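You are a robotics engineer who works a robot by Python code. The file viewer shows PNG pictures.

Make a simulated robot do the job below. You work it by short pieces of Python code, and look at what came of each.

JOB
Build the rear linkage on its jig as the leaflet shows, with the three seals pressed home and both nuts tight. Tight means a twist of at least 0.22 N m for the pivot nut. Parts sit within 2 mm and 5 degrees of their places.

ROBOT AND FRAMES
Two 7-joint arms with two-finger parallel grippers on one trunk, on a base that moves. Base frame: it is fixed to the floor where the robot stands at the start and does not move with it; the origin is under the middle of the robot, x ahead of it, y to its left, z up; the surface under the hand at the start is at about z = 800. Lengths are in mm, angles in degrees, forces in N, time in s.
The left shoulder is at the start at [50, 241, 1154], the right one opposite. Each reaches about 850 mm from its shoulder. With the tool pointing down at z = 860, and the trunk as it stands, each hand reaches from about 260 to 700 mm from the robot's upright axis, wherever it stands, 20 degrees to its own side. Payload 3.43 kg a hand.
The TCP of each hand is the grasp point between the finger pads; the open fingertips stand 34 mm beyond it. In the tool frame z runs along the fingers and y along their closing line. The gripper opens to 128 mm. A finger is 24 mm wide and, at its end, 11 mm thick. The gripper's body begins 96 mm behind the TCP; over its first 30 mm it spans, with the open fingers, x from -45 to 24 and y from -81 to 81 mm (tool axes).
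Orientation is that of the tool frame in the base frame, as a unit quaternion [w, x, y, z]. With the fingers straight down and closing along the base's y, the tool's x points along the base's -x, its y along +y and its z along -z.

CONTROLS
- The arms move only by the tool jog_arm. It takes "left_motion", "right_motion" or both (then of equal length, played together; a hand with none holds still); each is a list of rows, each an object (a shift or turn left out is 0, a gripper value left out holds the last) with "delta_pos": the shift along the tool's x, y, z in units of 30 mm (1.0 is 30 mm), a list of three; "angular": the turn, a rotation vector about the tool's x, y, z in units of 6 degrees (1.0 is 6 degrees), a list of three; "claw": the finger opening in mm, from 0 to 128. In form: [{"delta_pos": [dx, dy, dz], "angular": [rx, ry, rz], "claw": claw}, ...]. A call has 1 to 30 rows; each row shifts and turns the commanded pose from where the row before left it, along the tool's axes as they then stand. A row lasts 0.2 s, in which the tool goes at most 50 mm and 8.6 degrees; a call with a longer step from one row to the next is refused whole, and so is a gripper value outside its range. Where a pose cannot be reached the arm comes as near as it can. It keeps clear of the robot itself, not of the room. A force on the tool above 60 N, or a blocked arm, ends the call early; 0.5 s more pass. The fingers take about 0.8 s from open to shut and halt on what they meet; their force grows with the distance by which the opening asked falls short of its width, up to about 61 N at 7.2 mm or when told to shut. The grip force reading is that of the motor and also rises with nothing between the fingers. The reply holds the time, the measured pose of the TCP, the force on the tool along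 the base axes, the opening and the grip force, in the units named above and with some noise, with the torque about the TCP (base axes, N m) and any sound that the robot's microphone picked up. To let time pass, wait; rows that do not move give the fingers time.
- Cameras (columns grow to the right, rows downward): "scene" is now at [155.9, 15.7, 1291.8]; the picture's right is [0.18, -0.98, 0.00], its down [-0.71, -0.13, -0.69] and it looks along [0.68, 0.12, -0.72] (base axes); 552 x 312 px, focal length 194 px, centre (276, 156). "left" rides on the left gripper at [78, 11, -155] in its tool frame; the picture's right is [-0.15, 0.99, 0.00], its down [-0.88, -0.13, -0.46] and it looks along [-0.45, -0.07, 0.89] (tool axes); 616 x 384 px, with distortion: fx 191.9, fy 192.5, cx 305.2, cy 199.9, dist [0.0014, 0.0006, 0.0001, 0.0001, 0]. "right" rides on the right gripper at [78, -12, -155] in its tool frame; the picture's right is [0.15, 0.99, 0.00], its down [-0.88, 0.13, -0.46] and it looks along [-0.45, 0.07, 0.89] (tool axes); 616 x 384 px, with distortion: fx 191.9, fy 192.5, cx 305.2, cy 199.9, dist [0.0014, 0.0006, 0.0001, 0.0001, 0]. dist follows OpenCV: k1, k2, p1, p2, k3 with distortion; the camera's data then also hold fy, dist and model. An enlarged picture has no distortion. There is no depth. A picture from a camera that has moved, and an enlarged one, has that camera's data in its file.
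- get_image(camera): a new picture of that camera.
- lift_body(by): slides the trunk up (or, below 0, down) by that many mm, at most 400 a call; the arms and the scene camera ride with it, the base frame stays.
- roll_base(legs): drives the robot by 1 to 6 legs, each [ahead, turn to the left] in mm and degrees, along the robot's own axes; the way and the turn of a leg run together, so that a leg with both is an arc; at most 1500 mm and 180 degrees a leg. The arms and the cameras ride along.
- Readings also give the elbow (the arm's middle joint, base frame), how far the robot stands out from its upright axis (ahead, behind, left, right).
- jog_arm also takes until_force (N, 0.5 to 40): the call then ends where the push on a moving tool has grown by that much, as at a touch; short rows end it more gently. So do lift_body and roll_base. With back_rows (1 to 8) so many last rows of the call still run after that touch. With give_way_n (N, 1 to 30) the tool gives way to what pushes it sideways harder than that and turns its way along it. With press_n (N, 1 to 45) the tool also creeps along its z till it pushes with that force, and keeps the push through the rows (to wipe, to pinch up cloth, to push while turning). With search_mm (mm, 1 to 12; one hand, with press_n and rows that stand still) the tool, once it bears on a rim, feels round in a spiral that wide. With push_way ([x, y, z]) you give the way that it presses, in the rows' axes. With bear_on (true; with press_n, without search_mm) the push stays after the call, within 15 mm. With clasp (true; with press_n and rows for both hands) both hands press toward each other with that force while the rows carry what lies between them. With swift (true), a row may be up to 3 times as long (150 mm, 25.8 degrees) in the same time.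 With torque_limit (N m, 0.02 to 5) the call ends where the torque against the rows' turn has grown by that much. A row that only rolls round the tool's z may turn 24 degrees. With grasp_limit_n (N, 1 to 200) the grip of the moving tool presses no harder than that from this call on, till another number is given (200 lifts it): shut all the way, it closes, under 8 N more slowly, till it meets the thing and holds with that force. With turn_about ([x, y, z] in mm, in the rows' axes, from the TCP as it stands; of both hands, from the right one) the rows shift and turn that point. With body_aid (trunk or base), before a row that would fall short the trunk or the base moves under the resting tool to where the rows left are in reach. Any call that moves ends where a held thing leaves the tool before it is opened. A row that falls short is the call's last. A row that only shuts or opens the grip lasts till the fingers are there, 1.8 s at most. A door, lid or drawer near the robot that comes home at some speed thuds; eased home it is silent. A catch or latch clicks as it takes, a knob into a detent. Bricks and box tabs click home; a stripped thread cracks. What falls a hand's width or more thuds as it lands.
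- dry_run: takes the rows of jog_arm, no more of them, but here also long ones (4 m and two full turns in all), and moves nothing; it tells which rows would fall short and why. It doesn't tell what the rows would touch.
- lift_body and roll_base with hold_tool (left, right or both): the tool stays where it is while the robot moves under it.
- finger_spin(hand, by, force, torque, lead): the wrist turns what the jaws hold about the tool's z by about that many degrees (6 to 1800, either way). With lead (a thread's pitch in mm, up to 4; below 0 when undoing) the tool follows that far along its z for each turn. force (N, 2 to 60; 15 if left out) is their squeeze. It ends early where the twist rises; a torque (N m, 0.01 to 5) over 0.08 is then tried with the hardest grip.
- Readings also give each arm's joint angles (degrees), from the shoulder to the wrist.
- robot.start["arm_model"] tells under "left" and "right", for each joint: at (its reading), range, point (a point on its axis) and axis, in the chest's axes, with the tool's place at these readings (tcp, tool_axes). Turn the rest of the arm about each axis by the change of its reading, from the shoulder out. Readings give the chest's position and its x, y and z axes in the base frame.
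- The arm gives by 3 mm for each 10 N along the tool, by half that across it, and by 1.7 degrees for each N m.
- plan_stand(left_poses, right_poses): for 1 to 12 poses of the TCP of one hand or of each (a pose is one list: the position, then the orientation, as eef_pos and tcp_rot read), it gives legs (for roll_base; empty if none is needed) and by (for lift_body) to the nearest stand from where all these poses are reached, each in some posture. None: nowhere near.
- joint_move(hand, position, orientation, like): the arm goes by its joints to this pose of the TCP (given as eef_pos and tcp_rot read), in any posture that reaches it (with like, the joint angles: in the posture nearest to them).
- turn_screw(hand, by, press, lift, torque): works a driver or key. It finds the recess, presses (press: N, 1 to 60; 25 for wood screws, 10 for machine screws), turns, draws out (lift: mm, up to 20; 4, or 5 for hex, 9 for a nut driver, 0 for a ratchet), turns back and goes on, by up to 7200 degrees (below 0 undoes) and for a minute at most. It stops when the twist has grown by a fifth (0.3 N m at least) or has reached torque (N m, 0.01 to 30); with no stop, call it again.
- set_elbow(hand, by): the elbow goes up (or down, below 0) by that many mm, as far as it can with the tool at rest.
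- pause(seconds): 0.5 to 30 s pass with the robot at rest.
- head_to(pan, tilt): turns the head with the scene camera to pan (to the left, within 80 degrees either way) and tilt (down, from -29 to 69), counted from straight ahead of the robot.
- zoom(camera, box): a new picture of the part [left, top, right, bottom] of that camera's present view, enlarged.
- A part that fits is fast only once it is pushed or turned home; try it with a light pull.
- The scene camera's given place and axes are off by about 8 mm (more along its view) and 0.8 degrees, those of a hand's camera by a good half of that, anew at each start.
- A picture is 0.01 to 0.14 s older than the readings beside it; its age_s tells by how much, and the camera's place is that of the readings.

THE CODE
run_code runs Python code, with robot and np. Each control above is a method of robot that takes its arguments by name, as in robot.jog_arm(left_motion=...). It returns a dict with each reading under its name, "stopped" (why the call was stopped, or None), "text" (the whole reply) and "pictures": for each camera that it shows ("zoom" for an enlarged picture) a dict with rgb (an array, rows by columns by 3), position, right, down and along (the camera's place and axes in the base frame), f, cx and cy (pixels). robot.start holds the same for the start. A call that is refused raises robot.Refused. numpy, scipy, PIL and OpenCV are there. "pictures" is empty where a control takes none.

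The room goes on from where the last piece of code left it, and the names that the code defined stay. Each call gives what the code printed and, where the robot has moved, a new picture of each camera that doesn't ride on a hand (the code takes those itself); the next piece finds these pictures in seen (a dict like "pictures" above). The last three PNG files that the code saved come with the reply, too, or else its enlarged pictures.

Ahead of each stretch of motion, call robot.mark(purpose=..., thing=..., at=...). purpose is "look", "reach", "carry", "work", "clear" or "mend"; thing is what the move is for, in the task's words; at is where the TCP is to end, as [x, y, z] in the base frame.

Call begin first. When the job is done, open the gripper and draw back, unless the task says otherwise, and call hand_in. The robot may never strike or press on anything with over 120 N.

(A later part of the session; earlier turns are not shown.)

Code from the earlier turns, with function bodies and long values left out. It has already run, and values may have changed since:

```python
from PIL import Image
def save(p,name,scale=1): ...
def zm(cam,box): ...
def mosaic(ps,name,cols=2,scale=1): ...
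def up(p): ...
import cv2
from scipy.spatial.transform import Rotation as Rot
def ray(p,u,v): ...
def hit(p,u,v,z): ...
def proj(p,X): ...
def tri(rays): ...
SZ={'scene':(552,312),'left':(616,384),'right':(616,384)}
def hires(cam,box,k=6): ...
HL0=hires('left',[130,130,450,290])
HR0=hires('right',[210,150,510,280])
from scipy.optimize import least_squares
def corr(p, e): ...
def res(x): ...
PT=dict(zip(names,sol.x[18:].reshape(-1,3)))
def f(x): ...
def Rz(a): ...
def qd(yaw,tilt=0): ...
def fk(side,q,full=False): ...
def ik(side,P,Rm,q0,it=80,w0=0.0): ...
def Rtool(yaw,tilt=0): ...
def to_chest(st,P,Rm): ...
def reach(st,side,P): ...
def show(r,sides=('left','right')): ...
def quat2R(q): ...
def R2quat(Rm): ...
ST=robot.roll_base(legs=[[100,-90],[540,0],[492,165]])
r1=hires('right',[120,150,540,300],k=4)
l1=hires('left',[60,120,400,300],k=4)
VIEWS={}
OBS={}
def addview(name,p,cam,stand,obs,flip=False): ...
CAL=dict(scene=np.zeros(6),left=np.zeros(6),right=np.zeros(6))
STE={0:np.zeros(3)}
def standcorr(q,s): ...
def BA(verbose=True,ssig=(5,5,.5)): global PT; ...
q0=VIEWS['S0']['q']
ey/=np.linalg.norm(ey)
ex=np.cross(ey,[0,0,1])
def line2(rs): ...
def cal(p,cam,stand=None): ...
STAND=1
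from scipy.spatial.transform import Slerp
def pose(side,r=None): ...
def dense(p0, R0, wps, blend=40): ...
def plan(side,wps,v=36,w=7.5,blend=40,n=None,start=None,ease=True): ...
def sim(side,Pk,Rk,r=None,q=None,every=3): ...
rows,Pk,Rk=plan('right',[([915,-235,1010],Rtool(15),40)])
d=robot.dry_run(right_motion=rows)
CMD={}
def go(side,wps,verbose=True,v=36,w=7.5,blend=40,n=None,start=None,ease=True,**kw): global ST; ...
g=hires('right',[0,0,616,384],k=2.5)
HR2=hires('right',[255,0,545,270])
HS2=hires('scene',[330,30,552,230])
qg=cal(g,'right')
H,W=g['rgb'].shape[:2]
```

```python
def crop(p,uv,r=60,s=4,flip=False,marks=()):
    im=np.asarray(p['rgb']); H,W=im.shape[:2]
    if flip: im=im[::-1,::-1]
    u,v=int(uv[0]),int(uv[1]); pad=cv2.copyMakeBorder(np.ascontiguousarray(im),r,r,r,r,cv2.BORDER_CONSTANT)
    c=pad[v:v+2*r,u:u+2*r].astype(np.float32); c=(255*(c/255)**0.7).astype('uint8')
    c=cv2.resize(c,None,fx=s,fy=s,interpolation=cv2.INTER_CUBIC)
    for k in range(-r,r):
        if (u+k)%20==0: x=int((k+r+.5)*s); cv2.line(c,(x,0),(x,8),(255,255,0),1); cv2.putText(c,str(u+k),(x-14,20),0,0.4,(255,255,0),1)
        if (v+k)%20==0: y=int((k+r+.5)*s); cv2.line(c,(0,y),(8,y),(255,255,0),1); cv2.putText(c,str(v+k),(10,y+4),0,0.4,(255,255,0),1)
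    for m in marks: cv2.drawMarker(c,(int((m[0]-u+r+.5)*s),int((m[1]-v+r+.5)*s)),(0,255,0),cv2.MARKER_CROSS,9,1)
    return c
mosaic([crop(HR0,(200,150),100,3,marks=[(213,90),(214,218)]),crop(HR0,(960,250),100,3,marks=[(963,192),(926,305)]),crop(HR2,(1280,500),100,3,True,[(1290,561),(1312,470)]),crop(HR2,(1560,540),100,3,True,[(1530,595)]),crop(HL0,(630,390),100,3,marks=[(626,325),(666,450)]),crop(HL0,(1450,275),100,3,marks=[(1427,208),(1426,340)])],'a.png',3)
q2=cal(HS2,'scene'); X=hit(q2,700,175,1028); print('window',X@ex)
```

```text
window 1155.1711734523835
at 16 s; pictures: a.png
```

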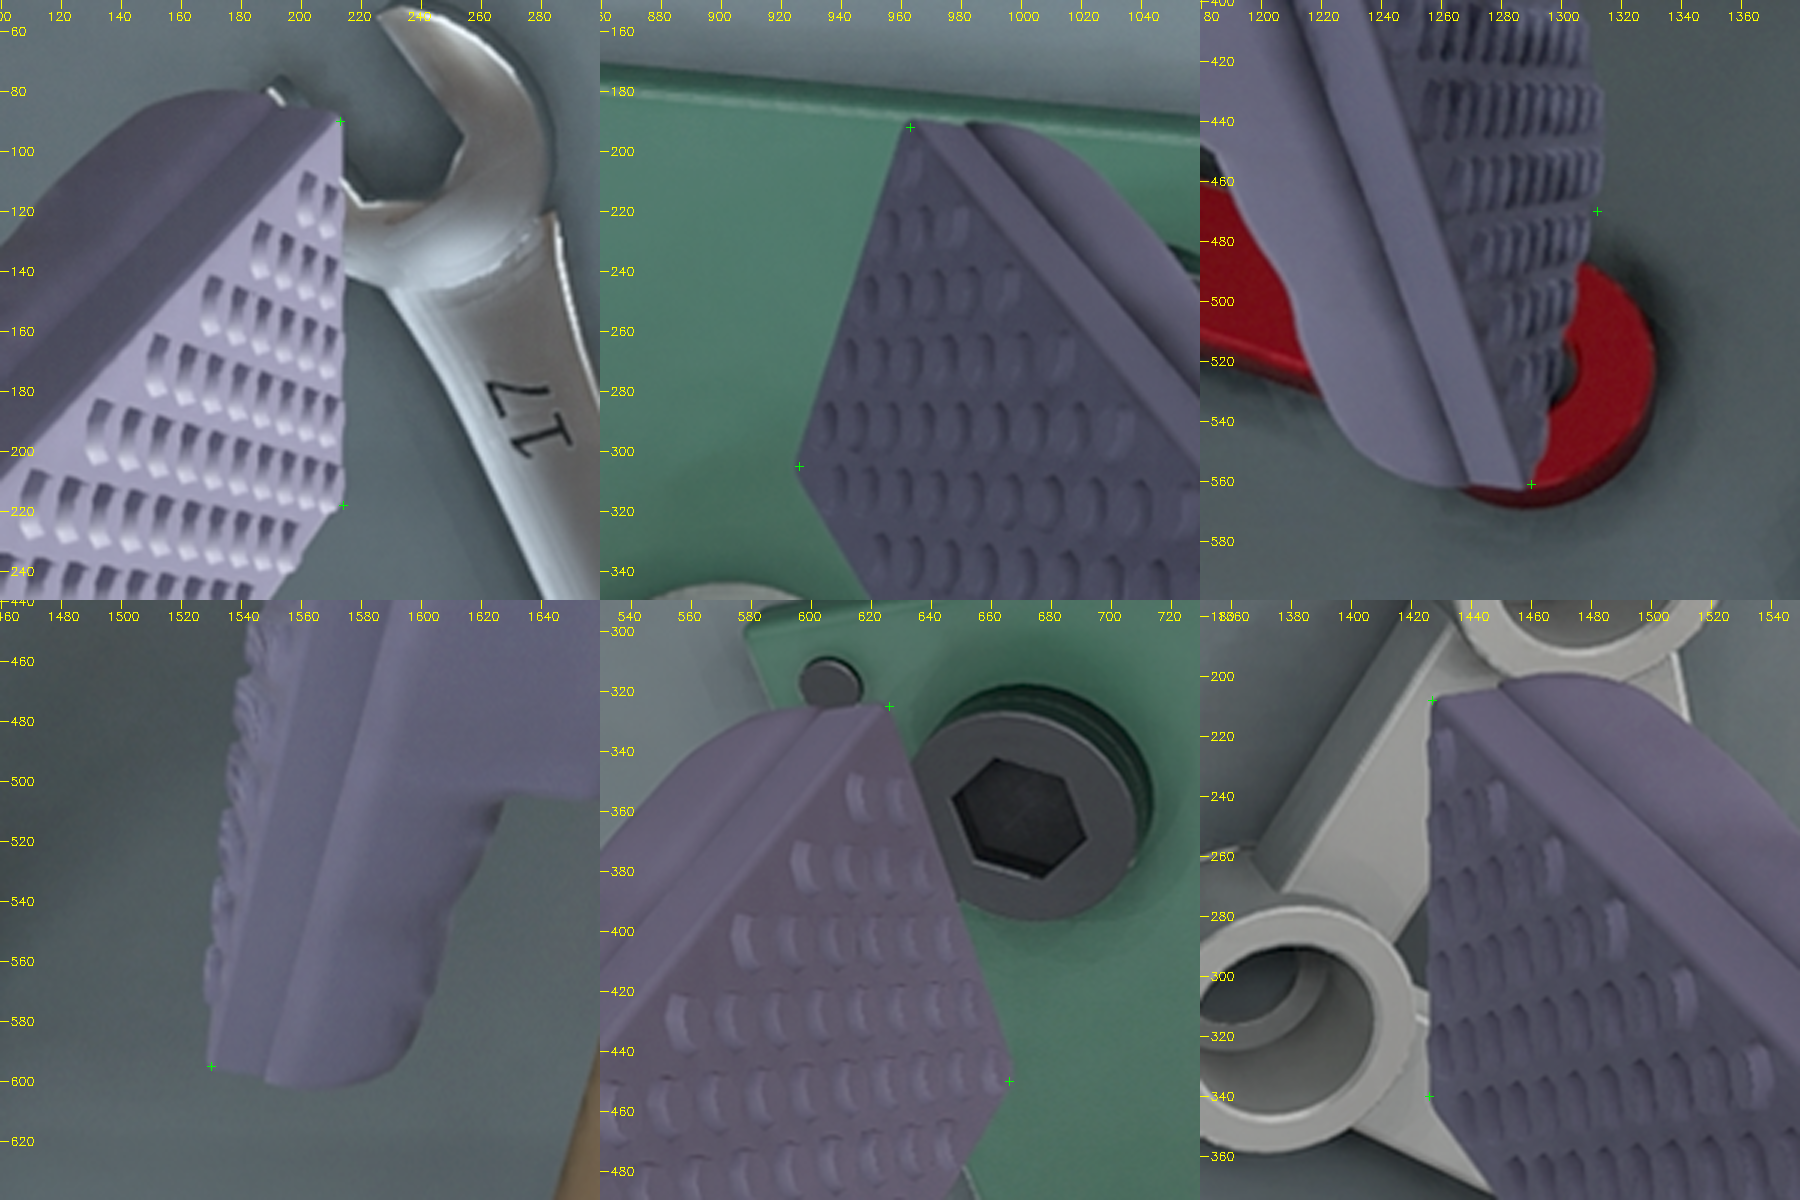

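```python
def camtool(p,r,side):
    P,Rm=pose(side,r); M=np.stack([p['right'],p['down'],p['along']],1)
    return Rm.T@(np.array(p['position'])-P),Rm.T@M
rd1=dict(left_eef_pos=[359.8,-289.3,1143.3],left_tcp_rot=[-0.001,-0.605,0.796,0],right_eef_pos=[616.7,-359.4,1094.3],right_tcp_rot=[0,-0.606,0.796,0])
for nm,p,r,s in [('R0',HR0,robot.start,'right'),('R1',r1,rd1,'right'),('R2',HR2,ST,'right'),('L0',HL0,robot.start,'left'),('L1',l1,rd1,'left')]:
    t,M=camtool(p,r,s); print(nm,t,np.round(M.T,4).tolist())
for i in range(3):
    r=robot.get_image(camera='right'); print(r.keys(), r['pictures']['right']['position'])
print(ST['right_eef_pos'],ST['right_tcp_rot'],HR2['position'])
C=np.array(ST['chest position']);A=np.array(ST['chest axes']).T
print(C+A@fk('right',ST['right_joint angles'])[0], C+A@fk('left',ST['left_joint angles'])[0],ST['left_eef_pos'])
```

```text
R0 [  74.8   -10.69 -155.22] [[0.1488, 0.9889, 0.0022], [-0.8799, 0.1334, -0.456], [-0.4512, 0.066, 0.8899]]
R1 [  77.69  -13.57 -154.1 ] [[0.1469, 0.9892, -0.001], [-0.8802, 0.1302, -0.4564], [-0.4513, 0.068, 0.8897]]
R2 [  76.7   -11.26 -155.77] [[0.1475, 0.989, 0.0012], [-0.8792, 0.1316, -0.4579], [-0.453, 0.0664, 0.889]]
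L0 [  77.72   10.34 -155.8 ] [[-0.1455, 0.9893, -0.0001], [-0.8817, -0.1297, -0.4538], [-0.449, -0.0659, 0.8911]]
L1 [  78.28   11.72 -154.86] [[-0.1457, 0.9893, 0.0004], [-0.8802, -0.1295, -0.4565], [-0.4514, -0.0668, 0.8897]]
dict_keys(['stopped', 'text', 'taken', 'pictures']) [ 844.6 -264.9 1164.5]
dict_keys(['stopped', 'text', 'taken', 'pictures']) [ 844.6 -264.9 1164.5]
dict_keys(['stopped', 'text', 'taken', 'pictures']) [ 844.6 -264.9 1164.5]
[915.7, -235.2, 1008.5] [-0.001, -0.128, 0.992, -0.002] [ 844.6 -264.9 1164.5]
[ 914.52 -235.72 1008.09] [ 358.59 -290.68 1142.81] [359.7, -289.1, 1143.3]
at 16 s; pictures: none, as the robot has not moved
```

```python
def orth(M):
    u,_,vt=np.linalg.svd(M); return u@vt
MOUNT=dict(right=(np.array([78,-12,-155.]),orth(np.array([[0.1475,0.989,0],[-0.88,0.1313,-0.4565],[-0.4515,0.0673,0.8897]]).T)),
           left=(np.array([78,11,-155.]),orth(np.array([[-0.1460,0.9893,0],[-0.881,-0.130,-0.455],[-0.450,-0.0664,0.8905]]).T)))
def withpose(p,P,M):
    q=dict(p); q['position']=np.array(P,float); q['right'],q['down'],q['along']=np.array(M).T; return q
def fromtcp(p,r,side):
    P,Rm=pose(side,r); t,M=MOUNT[side]; return withpose(p,P+Rm@t,Rm@M)
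addview('R2',HR2,'right',1,dict(bolt1=(873,1551),bolt2=(1412,498),spacer=(1433,952),seal2=(1133,1107),nut1=(1197,1560),l2a=(957,411),bear2=(857,257),leafBR=(692,1493),leafTR=(88,541),lbase=(1089,724)),True)
addview('S2',HS2,'scene',1,dict(bolt1=(253,872),bolt2=(739,852),spacer=(562,997),seal2=(334,941),nut1=(248,1053),l2a=(455,707),l2b=(596,864),bear2=(465,626),leafTL=(175,83),leafTR=(629,423),lbase=(418,841),gold2=(70,953),wash2=(109,1040),wash1=(36,877),leafBR=(92,874)))
OBS['leafTR']['S0']=(1270.5,72.5); OBS['l2a']['S1']=(1024.5,679.5); OBS['bear2']['S1']=(1033.5,598.5); OBS['lbase']['S1']=(987.5,811.5)
del OBS['seal2']['L0']
for v,r in dict(R0=robot.start,L0=robot.start,R1=rd1,L1=rd1,R2=ST).items(): VIEWS[v]['rd']=r
FING=[('R0',128,[(1,-1,213,88),(-1,-1,214,216),(1,1,961,190),(-1,1,925,306)],False),('R2',40,[(1,1,1290,563),(1,-1,1528,595)],True),('L0',128,[(1,-1,625,324),(-1,-1,667,451),(1,1,1428,207),(-1,1,1425,340)],False)]
def BA(verbose=True,ssig=(5,5,.5),mode='tcp',vs_=(.3,.3,.3,.06,.06,.06)):
    global PT,FG
    names=[n for n in OBS if len(OBS[n])>=2]; vs=list(VIEWS); sts=sorted({v['stand'] for v in VIEWS.values()}-{0})
    base={v:(fromtcp(V['p'],V['rd'],V['cam']) if mode=='tcp' and V['cam']!='scene' else V['p']) for v,V in VIEWS.items()}
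    for v in vs: base[v]={k:base[v][k] for k in ('position','right','down','along','f','cx','cy')}
    sig=np.concatenate([[1.5,1.5,1.5,.15,.15,.15] if VIEWS[v]['cam']=='scene' else vs_ for v in vs])
    X0=np.array([tri([ray(base[v],*uv) for v,uv in OBS[n].items()])[0] for n in names])
    idx={v:([i for i,n in enumerate(names) if v in OBS[n]],np.array([OBS[n][v] for n in names if v in OBS[n]])) for v in vs}
    a=20+3*len(sts); b=a+6*len(vs)
    def cams(x):
        C=dict(scene=x[:6],left=x[6:12],right=x[12:18]); S={0:np.zeros(3)}; S.update({s:x[20+3*i:23+3*i] for i,s in enumerate(sts)})
        return C,S,{v:standcorr(corr(base[v],C[VIEWS[v]['cam']]+x[a+6*i:a+6*i+6]),S[VIEWS[v]['stand']]) for i,v in enumerate(vs)}
    def fing(x,C):
        r=[]
        for v,wd,pts,fl in FING:
            cam=VIEWS[v]['cam']; q=corr(withpose(base[v],*MOUNT[cam]),C[cam]); H,W=VIEWS[v]['p']['rgb'].shape[:2]
            for sx,sy,u,vv in pts:
                uv=np.array([W-u-.5,H-vv-.5]) if fl else np.array([u+.5,vv+.5])
                r+=list((proj(q,[sx*(12+x[18]),sy*(wd/2+x[19]),34])-uv)/1.5)
        return np.array(r)
    def res(x):
        C,S,Q=cams(x); X=x[b:].reshape(-1,3)
        r=[(proj(Q[v],X[idx[v][0]])-idx[v][1]).ravel()/0.8 for v in vs if len(idx[v][0])]
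        r+=[fing(x,C),x[18:20]/[1,.7],C['scene']/[5,5,10,.5,.5,.5],C['left']/[3,3,6,.3,.3,.3],C['right']/[3,3,6,.3,.3,.3]]+[S[s]/ssig for s in sts]+[x[a:b]/sig]
        return np.concatenate(r)
    sol=least_squares(res,np.r_[np.zeros(b),X0.ravel()],loss='soft_l1',f_scale=2,x_scale='jac',max_nfev=30)
    C,S,Q=cams(sol.x); CAL.update(C); STE.update(S); PT=dict(zip(names,sol.x[b:].reshape(-1,3))); FG=sol.x[18:20]
    for i,v in enumerate(vs):
        VIEWS[v]['q']=dict(Q[v],rgb=VIEWS[v]['p']['rgb'])
        if verbose and len(idx[v][0]):
            e=proj(Q[v],sol.x[b:].reshape(-1,3)[idx[v][0]])-idx[v][1]; print(v,'rms %.2f'%np.sqrt((e**2).mean()),names[idx[v][0][np.abs(e).max(1).argmax()]],'%.1f'%np.abs(e).max(),sol.x[a+6*i:a+6*i+6])
    sd=np.sqrt(np.diag(np.linalg.pinv(sol.jac.T@sol.jac)))
    print('cost',sol.cost,'CAL',CAL,'\nsd',sd[:18],'\nSTE',STE,'finger',FG,'res',np.round(fing(sol.x,C)*1.5,1))
BA(mode='pic'); BA(mode='tcp')
for n in ('scFR','hexR','hexL','bolt1','bolt2','seal2','spacer'): print(n,PT[n])
```

```text
S0 rms 0.61 ring 1.9 [-1.62  0.62  0.25  0.11  0.14 -0.13]
L0 rms 0.85 rkA 3.3 [ 0.16  0.27  0.13 -0.07  0.1  -0.05]
R0 rms 0.57 hexR 1.6 [-0.09 -0.37 -0.29  0.1   0.    0.03]
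S1 rms 0.50 nut1 1.8 [ 0.99 -0.69  0.3   0.03  0.05  0.08]
R1 rms 0.45 nut1 1.1 [ 0.05  0.23  0.05 -0.05  0.01 -0.04]
L1 rms 1.18 l2b 3.2 [-0.11  0.01 -0.05 -0.01 -0.09 -0.03]
R2 rms 0.53 leafBR 1.4 [-0.11 -0.57  0.14  0.03 -0.01 -0.02]
S2 rms 0.83 leafBR 3.3 [ 1.55 -1.   -0.7  -0.   -0.01  0.04]
cost 124.43705342476025 CAL {'scene': array([  0.84,  -1.2 , -12.63,   0.12,   0.12,  -0.22]), 'left': array([ 3.45, -2.41, 15.6 , -0.23,  0.24,  0.1 ]), 'right': array([-2.57,  0.85,  2.6 ,  0.03,  0.05,  0.25])} 
sd [1.25 1.27 1.26 0.13 0.12 0.11 0.41 0.44 0.83 0.11 0.1  0.08 0.39 0.34 0.89 0.09 0.1  0.07] 
STE {0: array([0., 0., 0.]), 1: array([-1.81,  0.37,  0.08])} finger [-0.39  0.5 ] res [ 0.7 -0.5 -0.8 -1.2  0.3  0.7 -1.4  1.6  0.6  1.3  1.   0.5 -0.6 -2.5 -0.1 -5.2 -0.9  0.9  1.8  3.8]
S0 rms 0.59 ring 1.8 [-1.64  0.99 -0.29  0.08  0.19 -0.1 ]
L0 rms 0.80 rkA 2.8 [-0.04  0.1  -0.01 -0.01  0.02 -0.01]
R0 rms 0.56 hexR 1.6 [ 0.06  0.04 -0.07 -0.01  0.    0.01]
S1 rms 0.51 bolt1 1.7 [ 0.72 -0.24  0.37  0.07  0.03  0.06]
R1 rms 0.42 seal2 1.0 [-0.02  0.01  0.1   0.01 -0.01  0.  ]
L1 rms 1.46 l2b 5.4 [ 0.09  0.02 -0.08 -0.04 -0.01 -0.05]
R2 rms 0.46 leafBR 1.3 [-0.09 -0.2   0.09  0.01  0.   -0.03]
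S2 rms 0.80 leafBR 3.0 [ 1.37 -0.92 -0.61  0.01 -0.04  0.04]
cost 117.18712784982344 CAL {'scene': array([  0.81,  -0.44, -12.5 ,   0.19,   0.14,  -0.1 ]), 'left': array([ 3.53, -2.57, 15.62, -0.26,  0.22,  0.18]), 'right': array([-2.29,  0.84,  3.21,  0.02, -0.03,  0.31])} 
sd [1.24 1.25 1.25 0.13 0.13 0.11 0.38 0.41 0.81 0.1  0.09 0.08 0.38 0.32 0.87 0.08 0.1  0.07] 
STE {0: array([0., 0., 0.]), 1: array([-2.61, -0.23,  0.07])} finger [-0.43  0.41] res [-0.1 -0.4 -1.4 -1.2  0.9  0.1 -0.6  1.   0.3  0.8  0.9  0.3 -0.1 -1.5  0.4 -4.7 -1.7  0.9  1.2  3.4]
scFR [437.25 -69.94 809.1 ]
hexR [458.01 -44.61 819.31]
hexL [452.54  80.04 817.73]
bolt1 [ 720.32 -207.09  874.74]
bolt2 [ 954.55 -214.64  873.88]
seal2 [ 790.91 -203.54  805.79]
spacer [ 855.32 -263.11  840.18]
at 16 s; pictures: none, as the robot has not moved
```

```python
def corr(p,e):
    M=orth(np.stack([p['right'],p['down'],p['along']],1))
    M2=M@Rot.from_rotvec(np.radians(e[3:6])).as_matrix()
    q=dict(p); q['position']=np.array(p['position'])+M@e[:3]; q['right'],q['down'],q['along']=M2.T
    if len(e)>6:
        q['f']=p['f']*(1+e[6]/100); q['fy']=p.get('fy',p['f'])*(1+(e[6]+e[7])/100)
        q['cx']=p['cx']+p['f']*e[8]/100; q['cy']=p['cy']+p['f']*e[9]/100
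    return q
NC=10
def BA(verbose=True,ssig=(5,5,.5),vs_=(.2,.2,.2,.05,.05,.05),isig=(3,.3,1,1)):
    global PT,FG
    names=[n for n in OBS if len(OBS[n])>=2]; vs=list(VIEWS); sts=sorted({v['stand'] for v in VIEWS.values()}-{0})
    base={v:(fromtcp(V['p'],V['rd'],V['cam']) if V['cam']!='scene' else V['p']) for v,V in VIEWS.items()}
    for v in vs: base[v]={k:base[v][k] for k in ('position','right','down','along','f','cx','cy')}
    sig=np.concatenate([[1.2,1.2,1.2,.12,.12,.12] if VIEWS[v]['cam']=='scene' else vs_ for v in vs])
    X0=np.array([PT[n] if n in PT else tri([ray(base[v],*uv) for v,uv in OBS[n].items()])[0] for n in names])
    idx={v:([i for i,n in enumerate(names) if v in OBS[n]],np.array([OBS[n][v] for n in names if v in OBS[n]])) for v in vs}
    c0=3*NC; a=c0+2+3*len(sts); b=a+6*len(vs)
    def cams(x):
        C=dict(scene=x[:NC],left=x[NC:2*NC],right=x[2*NC:c0]); S={0:np.zeros(3)}; S.update({s:x[c0+2+3*i:c0+5+3*i] for i,s in enumerate(sts)})
        return C,S,{v:standcorr(corr(base[v],C[VIEWS[v]['cam']]+np.r_[x[a+6*i:a+6*i+6],np.zeros(NC-6)]),S[VIEWS[v]['stand']]) for i,v in enumerate(vs)}
    def fing(x,C):
        r=[]
        for v,wd,pts,fl in FING:
            cam=VIEWS[v]['cam']; q=corr(withpose(base[v],*MOUNT[cam]),C[cam]); H,W=VIEWS[v]['p']['rgb'].shape[:2]
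            for sx,sy,u,vv in pts:
                uv=np.array([W-u-.5,H-vv-.5]) if fl else np.array([u+.5,vv+.5])
                r+=list((proj(q,[sx*(12+x[c0]),sy*(wd/2+x[c0+1]),34])-uv)/1.2)
        return np.array(r)
    def res(x):
        C,S,Q=cams(x); X=x[b:].reshape(-1,3)
        r=[(proj(Q[v],X[idx[v][0]])-idx[v][1]).ravel()/0.7 for v in vs if len(idx[v][0])]
        r+=[fing(x,C),x[c0:c0+2]/[1,.7],C['scene']/np.r_[5,5,10,.5,.5,.5,isig],C['left']/np.r_[3,3,6,.3,.3,.3,isig],C['right']/np.r_[3,3,6,.3,.3,.3,isig]]+[S[s]/ssig for s in sts]+[x[a:b]/sig]
        return np.concatenate(r)
    x0=np.r_[np.zeros(b),X0.ravel()]
    for i,c in enumerate(('scene','left','right')): x0[i*NC:i*NC+len(CAL[c])]=CAL[c]
    sol=least_squares(res,x0,loss='soft_l1',f_scale=2,x_scale='jac',max_nfev=20)
    C,S,Q=cams(sol.x); CAL.update(C); STE.update(S); PT=dict(zip(names,sol.x[b:].reshape(-1,3))); FG=sol.x[c0:c0+2]
    for i,v in enumerate(vs):
        VIEWS[v]['q']=dict(Q[v],rgb=VIEWS[v]['p']['rgb'])
        if verbose and len(idx[v][0]):
            e=proj(Q[v],sol.x[b:].reshape(-1,3)[idx[v][0]])-idx[v][1]; print(v,'rms %.2f'%np.sqrt((e**2).mean()),names[idx[v][0][np.abs(e).max(1).argmax()]],'%.1f'%np.abs(e).max(),sol.x[a+6*i:a+6*i+6])
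    sd=np.sqrt(np.diag(np.linalg.pinv(sol.jac.T@sol.jac)))
    print('cost',sol.cost)
    for i,c in enumerate(('scene','left','right')): print(c,CAL[c],'sd',sd[i*NC:(i+1)*NC])
    print('STE',STE,'finger',FG,'res',np.round(fing(sol.x,C)*1.2,1))
BA()
for n in ('scFR','scRR','scRL','scFL','hexR','hexL','bolt1','bolt2','seal2','spacer','l2a','l2b','lk1','lk2'): print(n,PT[n])
```

```text
S0 rms 0.64 ring 1.8 [-0.07  0.12  0.08 -0.    0.05 -0.08]
L0 rms 0.81 rkA 2.8 [-0.06  0.11 -0.01 -0.02  0.   -0.  ]
R0 rms 0.56 hexR 1.4 [-0.03  0.06 -0.01 -0.02 -0.    0.02]
S1 rms 0.49 bolt1 1.7 [-0.3  -0.23 -0.09  0.01 -0.01  0.03]
R1 rms 0.41 seal2 1.0 [ 0.11 -0.05  0.05  0.04  0.08 -0.01]
L1 rms 1.15 nestR 2.4 [ 0.08 -0.06 -0.03  0.02  0.07 -0.08]
R2 rms 0.43 leafBR 1.2 [ 0.08 -0.45 -0.03  0.1   0.06 -0.05]
S2 rms 0.93 leafBR 3.3 [-0.01 -0.29 -0.11  0.01 -0.02  0.01]
cost 150.34326941073098
scene [  0.71  -0.56 -12.6    0.19   0.15  -0.11  -0.03  -0.13   0.01   0.01] sd [1.28 1.58 3.09 0.25 0.14 0.1  0.51 0.22 0.25 0.5 ]
left [ 3.38 -2.62 15.71 -0.26  0.24  0.14 -0.03  0.05 -0.05 -0.01] sd [0.62 0.55 1.11 0.2  0.13 0.08 0.43 0.18 0.34 0.41]
right [-2.34  0.79  3.18  0.02 -0.02  0.29 -0.01 -0.   -0.03 -0.01] sd [0.53 0.49 1.15 0.17 0.12 0.07 0.37 0.15 0.3  0.4 ]
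STE {0: array([0., 0., 0.]), 1: array([-0.77,  0.04,  0.  ])} finger [-0.41  0.41] res [-0.2 -0.4 -1.6 -1.1  0.5  0.3 -1.   1.3 -0.   0.9  0.7  0.3 -0.3 -1.7  0.2 -4.6 -1.5  1.1  1.2  3.9]
scFR [437.45 -69.93 809.11]
scRR [547.37 -64.58 808.95]
scRL [534.96 173.09 810.  ]
scFL [426.02 167.86 808.69]
hexR [458.21 -44.61 819.32]
hexL [452.78  80.03 817.58]
bolt1 [ 720.82 -207.05  874.51]
bolt2 [ 955.59 -214.43  872.9 ]
seal2 [ 791.44 -203.54  805.5 ]
spacer [ 855.97 -263.11  839.83]
l2a [949.79 -43.02 804.64]
l2b [ 966.23 -162.44  797.28]
lk1 [586.1  321.31 805.98]
lk2 [589.81 196.02 806.03]
at 16 s; pictures: none, as the robot has not moved
```

```python
class Sol: pass
def gn(res,x0,it=12,fs=2.0,h=1e-3,**kw):
    x=np.array(x0,float)
    for k in range(it):
        r=res(x); J=np.stack([(res(x+h*e)-r)/h for e in np.eye(len(x))],1)
        for j in range(6):
            rr=r if j==0 else r+J@dx
            w=(1+(rr/fs)**2)**-0.25; dx=np.linalg.lstsq(J*w[:,None],-r*w,rcond=None)[0]
        x=x+dx
        if np.abs(dx).max()<0.01: break
    s=Sol(); s.x=x; s.fun=res(x); s.jac=J*w[:,None]; s.cost=float((fs**2*(np.sqrt(1+(s.fun/fs)**2)-1)).sum()); return s
_ls=least_squares
def least_squares(res,x0,**kw): return gn(res,x0)
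BA()
for n in ('scFR','scRR','scRL','scFL','hexR','hexL','bolt1','bolt2','seal2','spacer','l2a','l2b','lk1','lk2'): print(n,PT[n])
```

```text
S0 rms 0.60 ring 1.9 [-0.9   0.73  0.18  0.01  0.07 -0.06]
L0 rms 0.79 nestR 2.7 [-0.06  0.03  0.02  0.01 -0.   -0.01]
R0 rms 0.53 hexR 1.5 [ 0.05  0.02 -0.06 -0.01  0.02  0.01]
S1 rms 0.45 bolt1 1.3 [ 0.09 -0.16  0.18  0.01  0.    0.04]
R1 rms 0.41 seal2 1.1 [ 0.03 -0.02  0.06  0.02  0.01  0.02]
L1 rms 1.04 nestR 2.4 [ 0.04 -0.01 -0.01 -0.02 -0.   -0.03]
R2 rms 0.40 leafBR 1.0 [-0.03  0.02  0.02 -0.02 -0.01 -0.01]
S2 rms 0.79 leafBR 2.8 [ 0.77 -0.56 -0.48 -0.02 -0.05  0.02]
cost 121.9988798481437
scene [-0.34 -0.19 -9.12 -0.01  0.3   0.03 -0.61 -0.15  0.14  0.7 ] sd [1.23 1.48 2.84 0.24 0.13 0.09 0.48 0.21 0.24 0.47]
left [ 2.39 -3.46 16.06 -0.25  0.13  0.32 -0.18  0.03 -0.75 -0.47] sd [0.57 0.48 1.04 0.18 0.11 0.06 0.39 0.17 0.32 0.38]
right [-2.51  0.22  3.12 -0.13  0.    0.44 -0.12  0.11 -0.03 -0.04] sd [0.48 0.45 1.09 0.16 0.11 0.06 0.35 0.14 0.28 0.39]
STE {0: array([0., 0., 0.]), 1: array([-0.29, -2.42,  0.2 ])} finger [-0.41  0.43] res [-0.   0.3 -1.  -0.4  0.5 -0.9 -0.9  0.   0.2  0.4  0.8  0.4 -0.3 -0.2  0.2 -3.6 -1.1  0.1  1.7  2.7]
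scFR [438.58 -69.1  807.99]
scRR [549.08 -63.9  808.  ]
scRL [536.6  174.57 810.23]
scFL [427.32 169.48 808.72]
hexR [459.45 -43.69 818.33]
hexL [453.96  81.46 817.35]
bolt1 [ 723.19 -207.64  873.7 ]
bolt2 [ 958.36 -215.22  873.13]
seal2 [ 794.21 -203.93  804.64]
spacer [ 858.82 -263.88  839.09]
l2a [953.05 -42.62 804.33]
l2b [ 962.73 -166.92  802.89]
lk1 [587.75 322.52 807.24]
lk2 [591.67 197.46 806.45]
at 16 s; pictures: none, as the robot has not moved
```

```python
from scipy.ndimage import map_coordinates, gaussian_filter
BA(verbose=False,isig=(.1,.05,.05,.05))
def circ(c,r,n=60,a0=0,a1=360,ax=None):
    a=np.radians(np.linspace(a0,a1,n,endpoint=(a1-a0)<360)); P=np.stack([np.cos(a),np.sin(a),0*a],1); T=np.stack([-np.sin(a),np.cos(a),0*a],1)
    if ax is not None: P=P@ax.T; T=T@ax.T
    return np.array(c,float)+r*P,T
def hexa(c,af,ang,n=8,sides=range(6)):
    Rr=af/np.sqrt(3); Ps=[];Ts=[]
    for k in sides:
        a0,a1=np.radians([ang+60*k,ang+60*k+60]); A=Rr*np.array([np.cos(a0),np.sin(a0),0]);B=Rr*np.array([np.cos(a1),np.sin(a1),0])
        t=np.linspace(.15,.85,n)[:,None]; Ps.append(np.array(c)+A+(B-A)*t); Ts.append(np.tile((B-A)/Rr,(n,1)))
    return np.vstack(Ps),np.vstack(Ts)
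def cat(*cs): return np.vstack([c[0] for c in cs]),np.vstack([c[1] for c in cs])
def gimg(q):
    if 'g' not in q: q['g']=gaussian_filter((np.asarray(q['rgb'],np.float32)/255)**0.6*255,(0.8,0.8,0))
    return q['g']
def efit(fn,x0,qs,rng=(6,3,2),prior=None,minG=2.0):
    x=np.array(x0,float); xp=x.copy()
    for R_ in rng:
        tg=[]
        for q in qs:
            P,T=fn(x); uv=proj(q,P); t=proj(q,P+0.1*T)-uv; t/=np.linalg.norm(t,axis=1)[:,None]; nn=np.stack([-t[:,1],t[:,0]],1)
            s=np.arange(-R_-1,R_+1.01,.25); G=gimg(q); prof=0
            for o in (-1.5,0,1.5):
                pts=uv[:,None]+s[None,:,None]*nn[:,None]+o*t[:,None]-.5
                prof=prof+np.stack([map_coordinates(G[...,c],[pts[...,1],pts[...,0]],order=1,mode='nearest') for c in range(3)],-1)/3
            gr=np.linalg.norm(prof[:,8:]-prof[:,:-8],axis=2)/2; ss=s[4:-4]
            k=(gr*np.exp(-.5*(ss/(R_*1.2))**2)).argmax(1); gm=gr[np.arange(len(k)),k]
            ok=(gm>minG)&(k>0)&(k<len(ss)-1)
            tg.append((uv+ss[k][:,None]*nn,nn,ok*np.minimum(1,np.sqrt(gm/8))))
        def res(x):
            P,_=fn(x); r=[((proj(q,P)-e)*nn).sum(1)*w for q,(e,nn,w) in zip(qs,tg)]
            if prior is not None: r.append((x-xp)/np.array(prior,float))
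            return np.concatenate(r)
        so=gn(res,x,fs=0.6); x=so.x
    efit.info='n %d med %.2f'%(sum((t[2]>0).sum() for t in tg),np.median(np.abs(so.fun[so.fun!=0])))
    return x
def over(q,P,half=None,size=400,flip=None,extra=None):
    uv=proj(q,P); c=(uv.min(0)+uv.max(0))/2; h=half or max(25,(uv.max(0)-uv.min(0)).max()*0.75)
    s=size/(2*h); A=np.array([[s,0,size/2-s*(c[0]-.5)-.5],[0,s,size/2-s*(c[1]-.5)-.5]])
    im=cv2.warpAffine(np.asarray(q['rgb']),A,(size,size),flags=cv2.INTER_CUBIC); im=(255*(im/255.)**0.7).astype('uint8')
    for pts,col in ((uv,(0,255,0)),(None if extra is None else proj(q,extra),(255,0,255))):
        if pts is None: continue
        for p in (pts-c)*s+size/2-.5: cv2.circle(im,(int(round(p[0]*8)),int(round(p[1]*8))),8,col,-1,cv2.LINE_AA,3)
    return im
V=lambda n:VIEWS[n]['q']
out=[]
fn=lambda x:hexa([x[0],x[1],x[2]],x[3],x[4])
for nm,vs in (('hexR',['R0','R1','S0','S1']),('hexL',['L0','S0','L1'])):
    x=efit(fn,[*PT[nm],18,3],[V(v) for v in vs],prior=[2,2,2,2,20]); print(nm,x,efit.info); out+=[over(V(v),fn(x)[0],size=300) for v in vs[:3]]
for nm,vs in (('bolt2',['R2','S2']),('bolt1',['R2','S2','R1'])):
    best=[]
    for a0 in range(0,60,10):
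        x=efit(fn,[PT[nm][0],PT[nm][1],806.5,17,a0],[V(v) for v in vs],prior=[1,1,1,.1,20]); best.append((float(efit.info.split()[-1]),x))
    x=min(best,key=lambda b:b[0])[1]; print(nm,PT[nm],x,[ (b[0],round(b[1][4])) for b in best]); out+=[over(V(v),fn(x)[0],size=300) for v in vs]
mosaic(out,'a.png',6)
```

```text
cost 127.96511585899539
scene [ -0.01  -0.34 -12.34   0.31   0.29  -0.04  -0.01  -0.03  -0.01   0.01] sd [0.97 1.04 1.15 0.11 0.1  0.09 0.09 0.05 0.05 0.05]
left [ 3.32 -3.09 15.74 -0.41  0.26  0.25 -0.02  0.01 -0.02 -0.  ] sd [0.32 0.32 0.67 0.09 0.08 0.06 0.09 0.05 0.05 0.05]
right [-2.22  0.56  3.1  -0.06 -0.06  0.39 -0.01  0.01  0.01 -0.  ] sd [0.32 0.27 0.75 0.07 0.08 0.06 0.09 0.05 0.05 0.05]
STE {0: array([0., 0., 0.]), 1: array([-2.24, -1.59,  0.15])} finger [-0.42  0.4 ] res [ 0.   0.1 -1.1 -0.8  0.8 -0.6 -0.5  0.3  0.2  0.5  0.9  0.4 -0.4 -0.9  0.4 -4.2 -1.4  0.5  1.4  3. ]
hexR [458.36 -44.65 819.33  17.21   2.55] n 192 med 0.03
hexL [453.04  80.23 818.09  17.27   2.46] n 144 med 0.36
bolt2 [ 955.66 -215.3   873.92] [ 954.78 -215.53  804.83   17.15   44.27] [(0.28, -15), (0.32, -10), (0.34, 38), (0.28, 44), (0.29, 44), (0.27, 44)]
bolt1 [ 721.3  -207.69  874.6 ] [ 721.5  -208.01  804.97   17.     62.74] [(0.48, 5), (0.54, 5), (0.44, 6), (0.52, 17), (0.53, 50), (0.33, 63)]
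at 16 s; pictures: a.png
```

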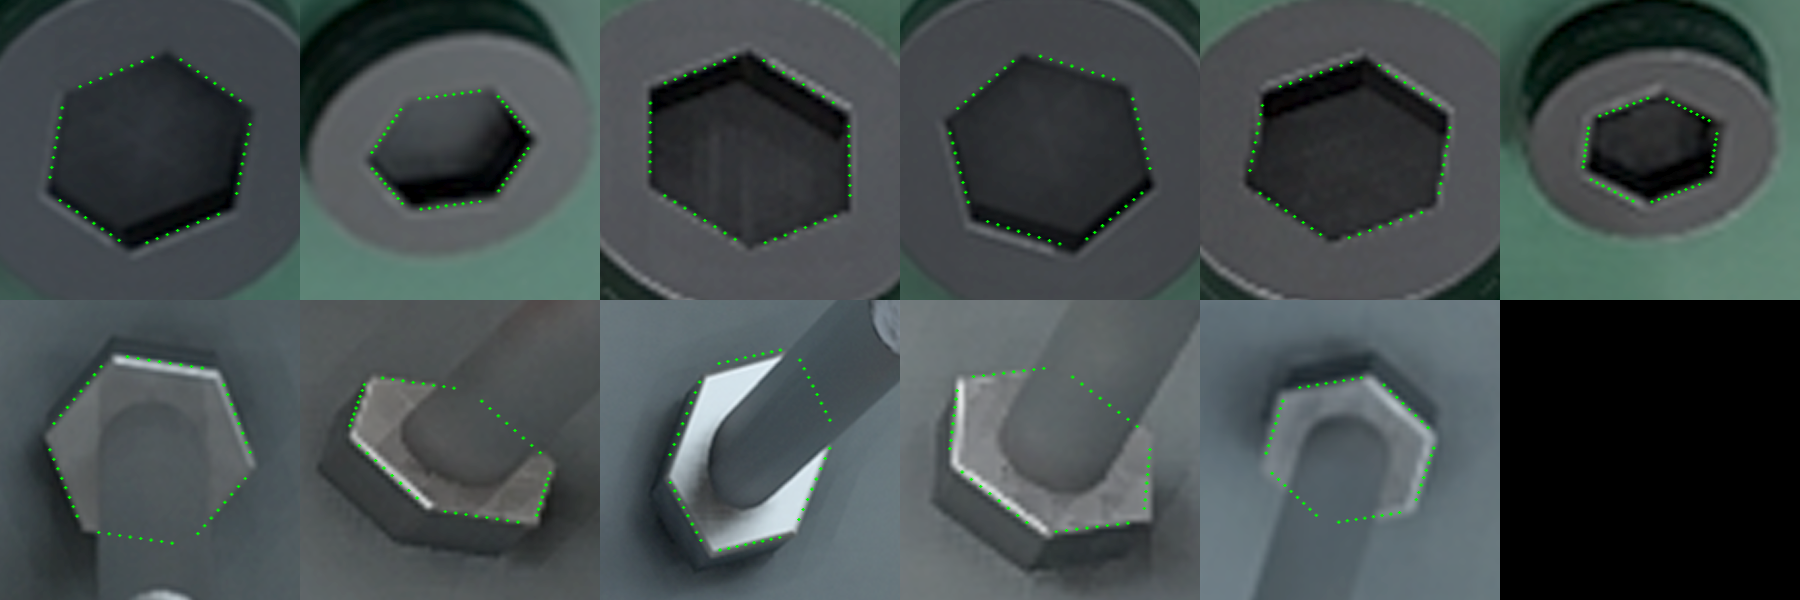

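```python
def now(X,stand=None):
    s=STE[STAND if stand is None else stand]; c=np.array([500,0,0.])
    return Rz(-s[2]).apply(np.array(X,float)-c-[s[0],s[1],0])+c
def shot(cam,center=None,half=None,box=None,k=6):
    # sharp, calibrated picture in the frame of the present readings
    if box is None:
        W,H=SZ[cam]
        if cam=='scene': p=robot.get_image(camera='scene')['pictures']['scene']; p=corr(p,CAL[cam])
        else: p=corr(fromtcp(dict(f=191.9,cx=305.2,cy=199.9,fy=192.5),ST,cam),CAL[cam])
        uv=proj(p,np.atleast_2d(center)); c=(uv.min(0)+uv.max(0))/2; m=half or 14
        hw=np.maximum((uv.max(0)-uv.min(0))/2+m,[W/k/2,H/k/2]); c=np.clip(c,hw,np.array([W,H])-hw)
        box=[max(0,c[0]-hw[0]),max(0,c[1]-hw[1]),min(W,c[0]+hw[0]),min(H,c[1]+hw[1])]
    raw=hires(cam,box,k)
    q=corr(raw if cam=='scene' else fromtcp(raw,ST,cam),CAL[cam]); q['raw']=raw; q['rd']=ST; q['cam']=cam
    return q
b2=now([955.0,-215.4,874]); print(b2)
robot.mark(purpose='reach',thing='far bolt',at=[b2[0],b2[1],878])
go('right',[([b2[0],b2[1],935],Rtool(3),34),([b2[0],b2[1],878],None,None,20)],v=30,blend=20)
q=shot('right',[b2,b2-[0,0,75]],25); Image.fromarray(up(q)).save('a.png'); print(q['rgb'].shape)
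```

```text
[ 956.66 -215.04  874.  ]
t 18.4 stopped: None base [398.9, -664.1, 74.2] chest z 1150.3
  right [ 954.6 -214.5  879.9] yaw 3.4 z-axis [0.006, 0.002, -1.0] F [0.6, 0.6, -0.3] T [-0.02, 0.04, 0.04] w 33.8 g 0.0 elb [903.0, -507.3, 1144.7] q [88.7, 45.6, -95.5, 55.6, -87.3, 84.1, -99.0]
  >> ["right joints allow a turn about the tool's z of: [270.0, -70.0]"]
   err [-2.06  0.54  1.9 ] [ 0.12 -0.34  0.44]
(461, 616, 3)
at 18 s; pictures: scene, a.png
```

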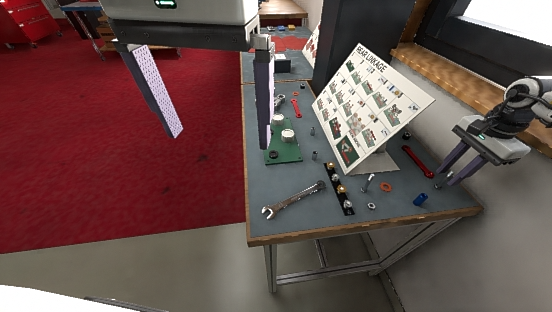

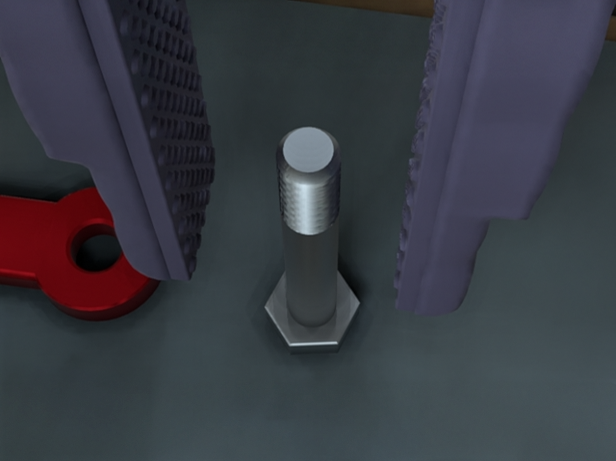

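```python
def intool(X,side,r=None):
    P,Rm=pose(side,r); return (np.array(X)-P)@Rm
def fl(q,u,v): H,W=q['rgb'].shape[:2]; return W-u-.5,H-v-.5
t0_=hit(q,*fl(q,308,148),874); h0=hit(q,*fl(q,312,306),805)
x=efit(lambda x:circ([x[0],x[1],874],x[2]),[t0_[0],t0_[1],3.7],[q],rng=(4,2)); print(x,efit.info,intool([x[0],x[1],874],'right'))
fh=lambda x:hexa([x[0],x[1],805],x[2],x[3])
y=efit(fh,[h0[0],h0[1],17,44],[q]); print(y,efit.info,intool([y[0],y[1],805],'right'))
mosaic([over(q,circ([x[0],x[1],874],x[2])[0]),over(q,fh(y)[0])],'a.png')
q_b2=q
```

```text
[ 956.9  -215.38    3.89] n 60 med 0.07 [-2.21 -1.03  5.91]
[ 955.95 -215.68   17.2    43.91] n 40 med 0.05 [-0.82 -1.39 74.9 ]
at 18 s; pictures: a.png
```

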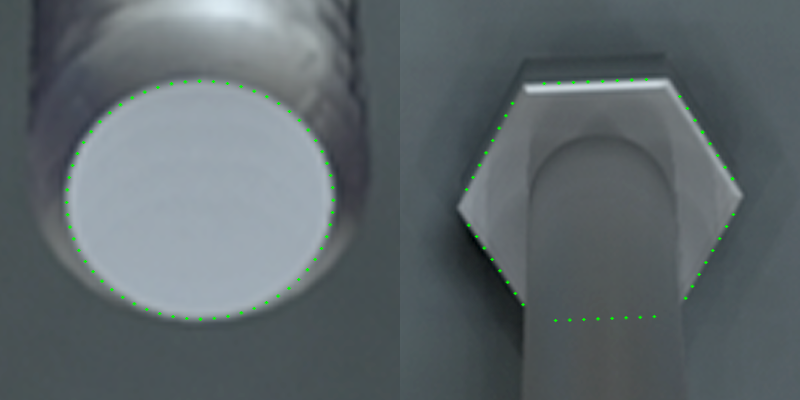

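```python
def grip(side,claw,limit=None,rows=1,verbose=True,**kw):
    global ST
    if limit is not None: kw['grasp_limit_n']=limit
    ST=robot.jog_arm(**{side+'_motion':[dict(claw=claw)]*rows},**kw)
    if verbose: show(ST,(side,))
    return ST
grip('right',0,30)
def carry_frame(P,Rm,frm,to):
    # pose P,Rm (world, robot at frm) -> world pose when the robot is at to
    Rb=Rz(to[2]-frm[2]).as_matrix()
    return Rb@(np.array(P,float)-[frm[0],frm[1],0])+[to[0],to[1],0],Rb@Rm
def base(): return ST['robot x, y, heading']
S1=(410,-478,88)
print(Rtool(0,35)[:,2],Rtool(0,-35)[:,2])
PL,RL=carry_frame([285,0,1000],Rtool(0,-35),S1,base()); PR,RR=carry_frame([456,20,990],Rtool(81),S1,base())
print(PL,PR)
p0=pose('right')[0]
wR=[([p0[0]-3,p0[1]-3,960],None),([860,-265,1005],Rtool(15)),(PR,RR)]
rowsR,PkR,RkR=plan('right',wR,v=38); rowsL,PkL,RkL=plan('left',[(PL,RL)],n=len(rowsR))
print(len(rowsR),len(rowsL)); sim('right',PkR,RkR); sim('left',PkL,RkL)
print(robot.dry_run(right_motion=rowsR,left_motion=rowsL)['text'])
q=shot('right',[b2,b2-[0,0,75]],25); Image.fromarray(up(q)).save('a.png')
```

```text
t 20.0 stopped: None base [398.9, -664.1, 74.2] chest z 1150.3
  right [ 954.4 -214.3  879.8] yaw 3.4 z-axis [0.006, 0.002, -1.0] F [0.4, -0.7, 0.3] T [-0.02, 0.0, -0.01] w 8.8 g 31.1 elb [903.0, -507.3, 1144.7] q [88.7, 45.6, -95.5, 55.6, -87.3, 84.0, -99.0]
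  >> ["right joints allow a turn about the tool's z of: [270.0, -70.0]"]
[-0.57  0.   -0.82] [ 0.57  0.   -0.82]
[ 391.53 -170.08 1000.  ] [ 562.36 -191.45  990.  ]
15 15
   0 [ 954. -215.  898.] q [ 91.  46. -95.  57. -87.  86. -98.] err 0.0 elbow [ 906. -512. 1152.]
   3 [ 908. -240.  981.] q [100.  51. -93.  73. -86.  96. -93.] err 0.0 elbow [ 919. -539. 1185.]
   6 [ 809. -252. 1002.] q [102.  49. -91.  89. -82.  98. -90.] err 0.0 elbow [ 913. -531. 1195.]
   9 [ 704. -226.  997.] q [101.  36. -90.  89. -81.  96. -94.] err 0.0 elbow [ 872. -473. 1199.]
   12 [ 599. -201.  992.] q [ 100.   20.  -90.   83.  -81.   95. -103.] err 0.0 elbow [ 806. -417. 1200.]
   14 [ 562. -191.  990.] q [  99.   14.  -89.   79.  -82.   94. -108.] err 0.0 elbow [ 777. -401. 1200.]
   0 [ 361. -285. 1138.] q [ 116.   37.  -77.  109.  120. -108.   76.] err 0.0 elbow [  75. -280. 1268.]
   3 [ 368. -258. 1106.] q [ 108.   43.  -74.  114.  111. -100.   54.] err 0.0 elbow [  49. -277. 1231.]
   6 [ 375. -232. 1075.] q [100.  48. -72. 115. 105. -92.  29.] err 0.0 elbow [  24. -282. 1193.]
   9 [ 382. -206. 1043.] q [ 91.  52. -71. 112. 104. -83.   1.] err 0.0 elbow [   7. -289. 1159.]
   12 [ 389. -179. 1011.] q [ 82.  53. -69. 105. 107. -78. -30.] err 0.0 elbow [   6. -290. 1130.]
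   14 [ 392. -170. 1000.] q [ 80.  51. -69. 101. 109. -77. -41.] err 0.0 elbow [  10. -288. 1121.]
every row is in reach
at 20 s; pictures: scene, a.png
```

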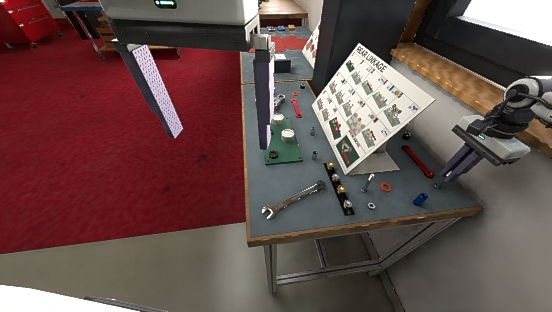

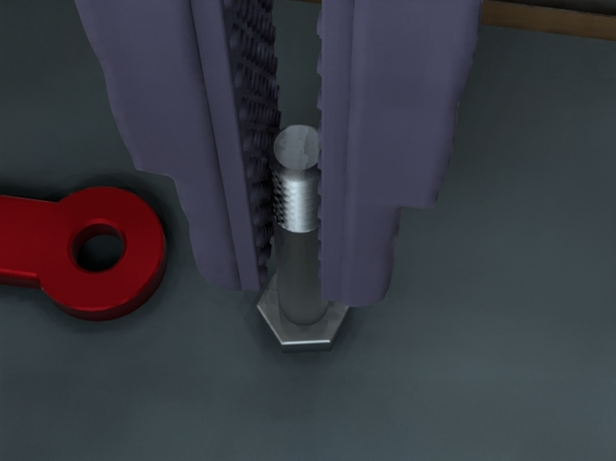

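```python
def apply_rows(P,Rm,rows):
    P=np.array(P,float)
    for r in rows:
        P=P+Rm@(30*np.array(r.get('delta_pos',[0,0,0]))); Rm=Rm@Rot.from_rotvec(np.radians(6*np.array(r.get('angular',[0,0,0.])))).as_matrix()
    return P,Rm
def go2(wL,wR,v=36,w=7.5,blend=40,sL=None,sR=None,**kw):
    global ST
    n=max(len(plan('left',wL,v,w,blend,start=sL)[0]),len(plan('right',wR,v,w,blend,start=sR)[0]))
    a=plan('left',wL,v,w,blend,n,start=sL); b=plan('right',wR,v,w,blend,n,start=sR)
    for i in range(0,n,30):
        ST=robot.jog_arm(left_motion=a[0][i:i+30],right_motion=b[0][i:i+30],**kw)
        if ST['stopped']: break
    CMD['left']=(a[1][-1],a[2][-1]); CMD['right']=(b[1][-1],b[2][-1]); show(ST)
    for s in ('left','right'): p,Rm=pose(s); print('   err',s,p-CMD[s][0],np.degrees(Rot.from_matrix(Rm@CMD[s][1].T).as_rotvec()))
PR,RR=carry_frame([453,72,985],Rtool(81.5),S1,base()); print(PR)
robot.mark(purpose='carry',thing='bolt',at=[453,72,985])
go2([(PL,RL)],[([p0[0]-3,p0[1]-3,960],None),([860,-265,1005],Rtool(15)),([690,-235,1000],Rtool(45)),(PR,RR)],v=38)
ST=robot.roll_base(legs=[[40,13.8],[146,0]]); show(ST)
```

```text
[ 571.85 -140.23  985.  ]
t 23.6 stopped: None base [398.9, -664.1, 74.2] chest z 1156.1
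  left [ 391.7 -169.9  999.3] yaw -13.8 z-axis [0.557, -0.134, -0.82] F [-0.2, -0.9, -1.4] T [0.01, 0.01, 0.02] w 128.0 g 0.2 elb [10.0, -287.6, 1124.6] q [80.1, 52.1, -70.2, 101.0, 108.8, -76.0, -41.0]
  right [ 574.3 -138.   985.2] yaw 67.3 z-axis [-0.005, 0.004, -1.0] F [0.9, -0.5, -0.1] T [0.01, 0.0, 0.0] w 8.8 g 30.9 elb [744.8, -383.1, 1194.9] q [97.0, 7.4, -89.1, 60.9, -84.7, 94.6, -119.0]
  >> ["left joints allow a turn about the tool's z of: [130.0, -220.0]", "right joints allow a turn about the tool's z of: [290.0, -50.0]"]
   err left [ 0.17  0.18 -0.7 ] [0.11 0.05 0.1 ]
   err right [2.45 2.23 0.2 ] [ 0.22  0.29 -0.45]
t 26.9 stopped: stopped in leg 2: the robot was blocked (the scanner: something stands in the base's way); the commanded pose is now the measured one base [406.8, -603.8, 88.2] chest z 1156.6
  left [ 281.7 -129.6 1000.4] yaw 0.0 z-axis [0.571, 0.004, -0.821] F [0.6, -0.1, -0.1] T [0.02, -0.01, 0.0] w 128.0 g 0.0 elb [-59.3, -336.4, 1128.5] q [80.0, 52.1, -70.1, 101.1, 108.7, -76.0, -40.8]
  right [452.2 -54.3 986.3] yaw 81.6 z-axis [-0.008, 0.001, -1.0] F [0.4, 0.7, 0.2] T [0.02, -0.02, -0.01] w 8.8 g 31.2 elb [676.2, -255.9, 1195.1] q [97.0, 7.5, -89.0, 60.8, -84.6, 94.6, -119.6]
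  >> ['stops so far: 1', "stopped in leg 2: the robot was blocked (the scanner: something stands in the base's way); the commanded pose is now the measured one"]
at 27 s; pictures: scene
```

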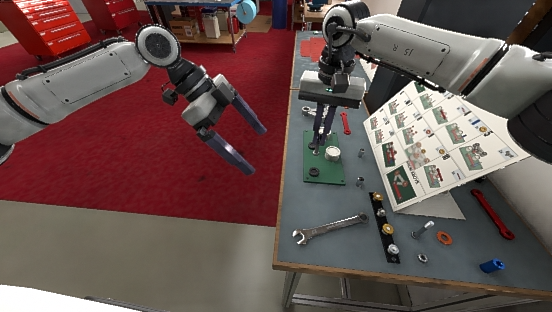

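```python
STAND=2; STE[2]=STE[1].copy()
jig=[now(PT[n]) for n in ('scFR','scRR','scRL','scFL')]
qr=shot('right',jig[:2]+[now(PT['nestR']),now(PT['sl3']),pose('right')[0]],12); Image.fromarray(up(qr)).save('a.png'); print(qr['rgb'].shape)
ql=shot('left',jig+[pose('right')[0]-[0,0,80],now(PT['sl3']),now(PT['sl2'])],10); Image.fromarray(up(ql)).save('b.png'); print(ql['rgb'].shape)
qs=shot('scene',box=[270,100,520,312]); save(qs,'c.png')
```

```text
(535, 749, 3)
(542, 877, 3)
at 27 s; pictures: a.png, b.png, c.png
```

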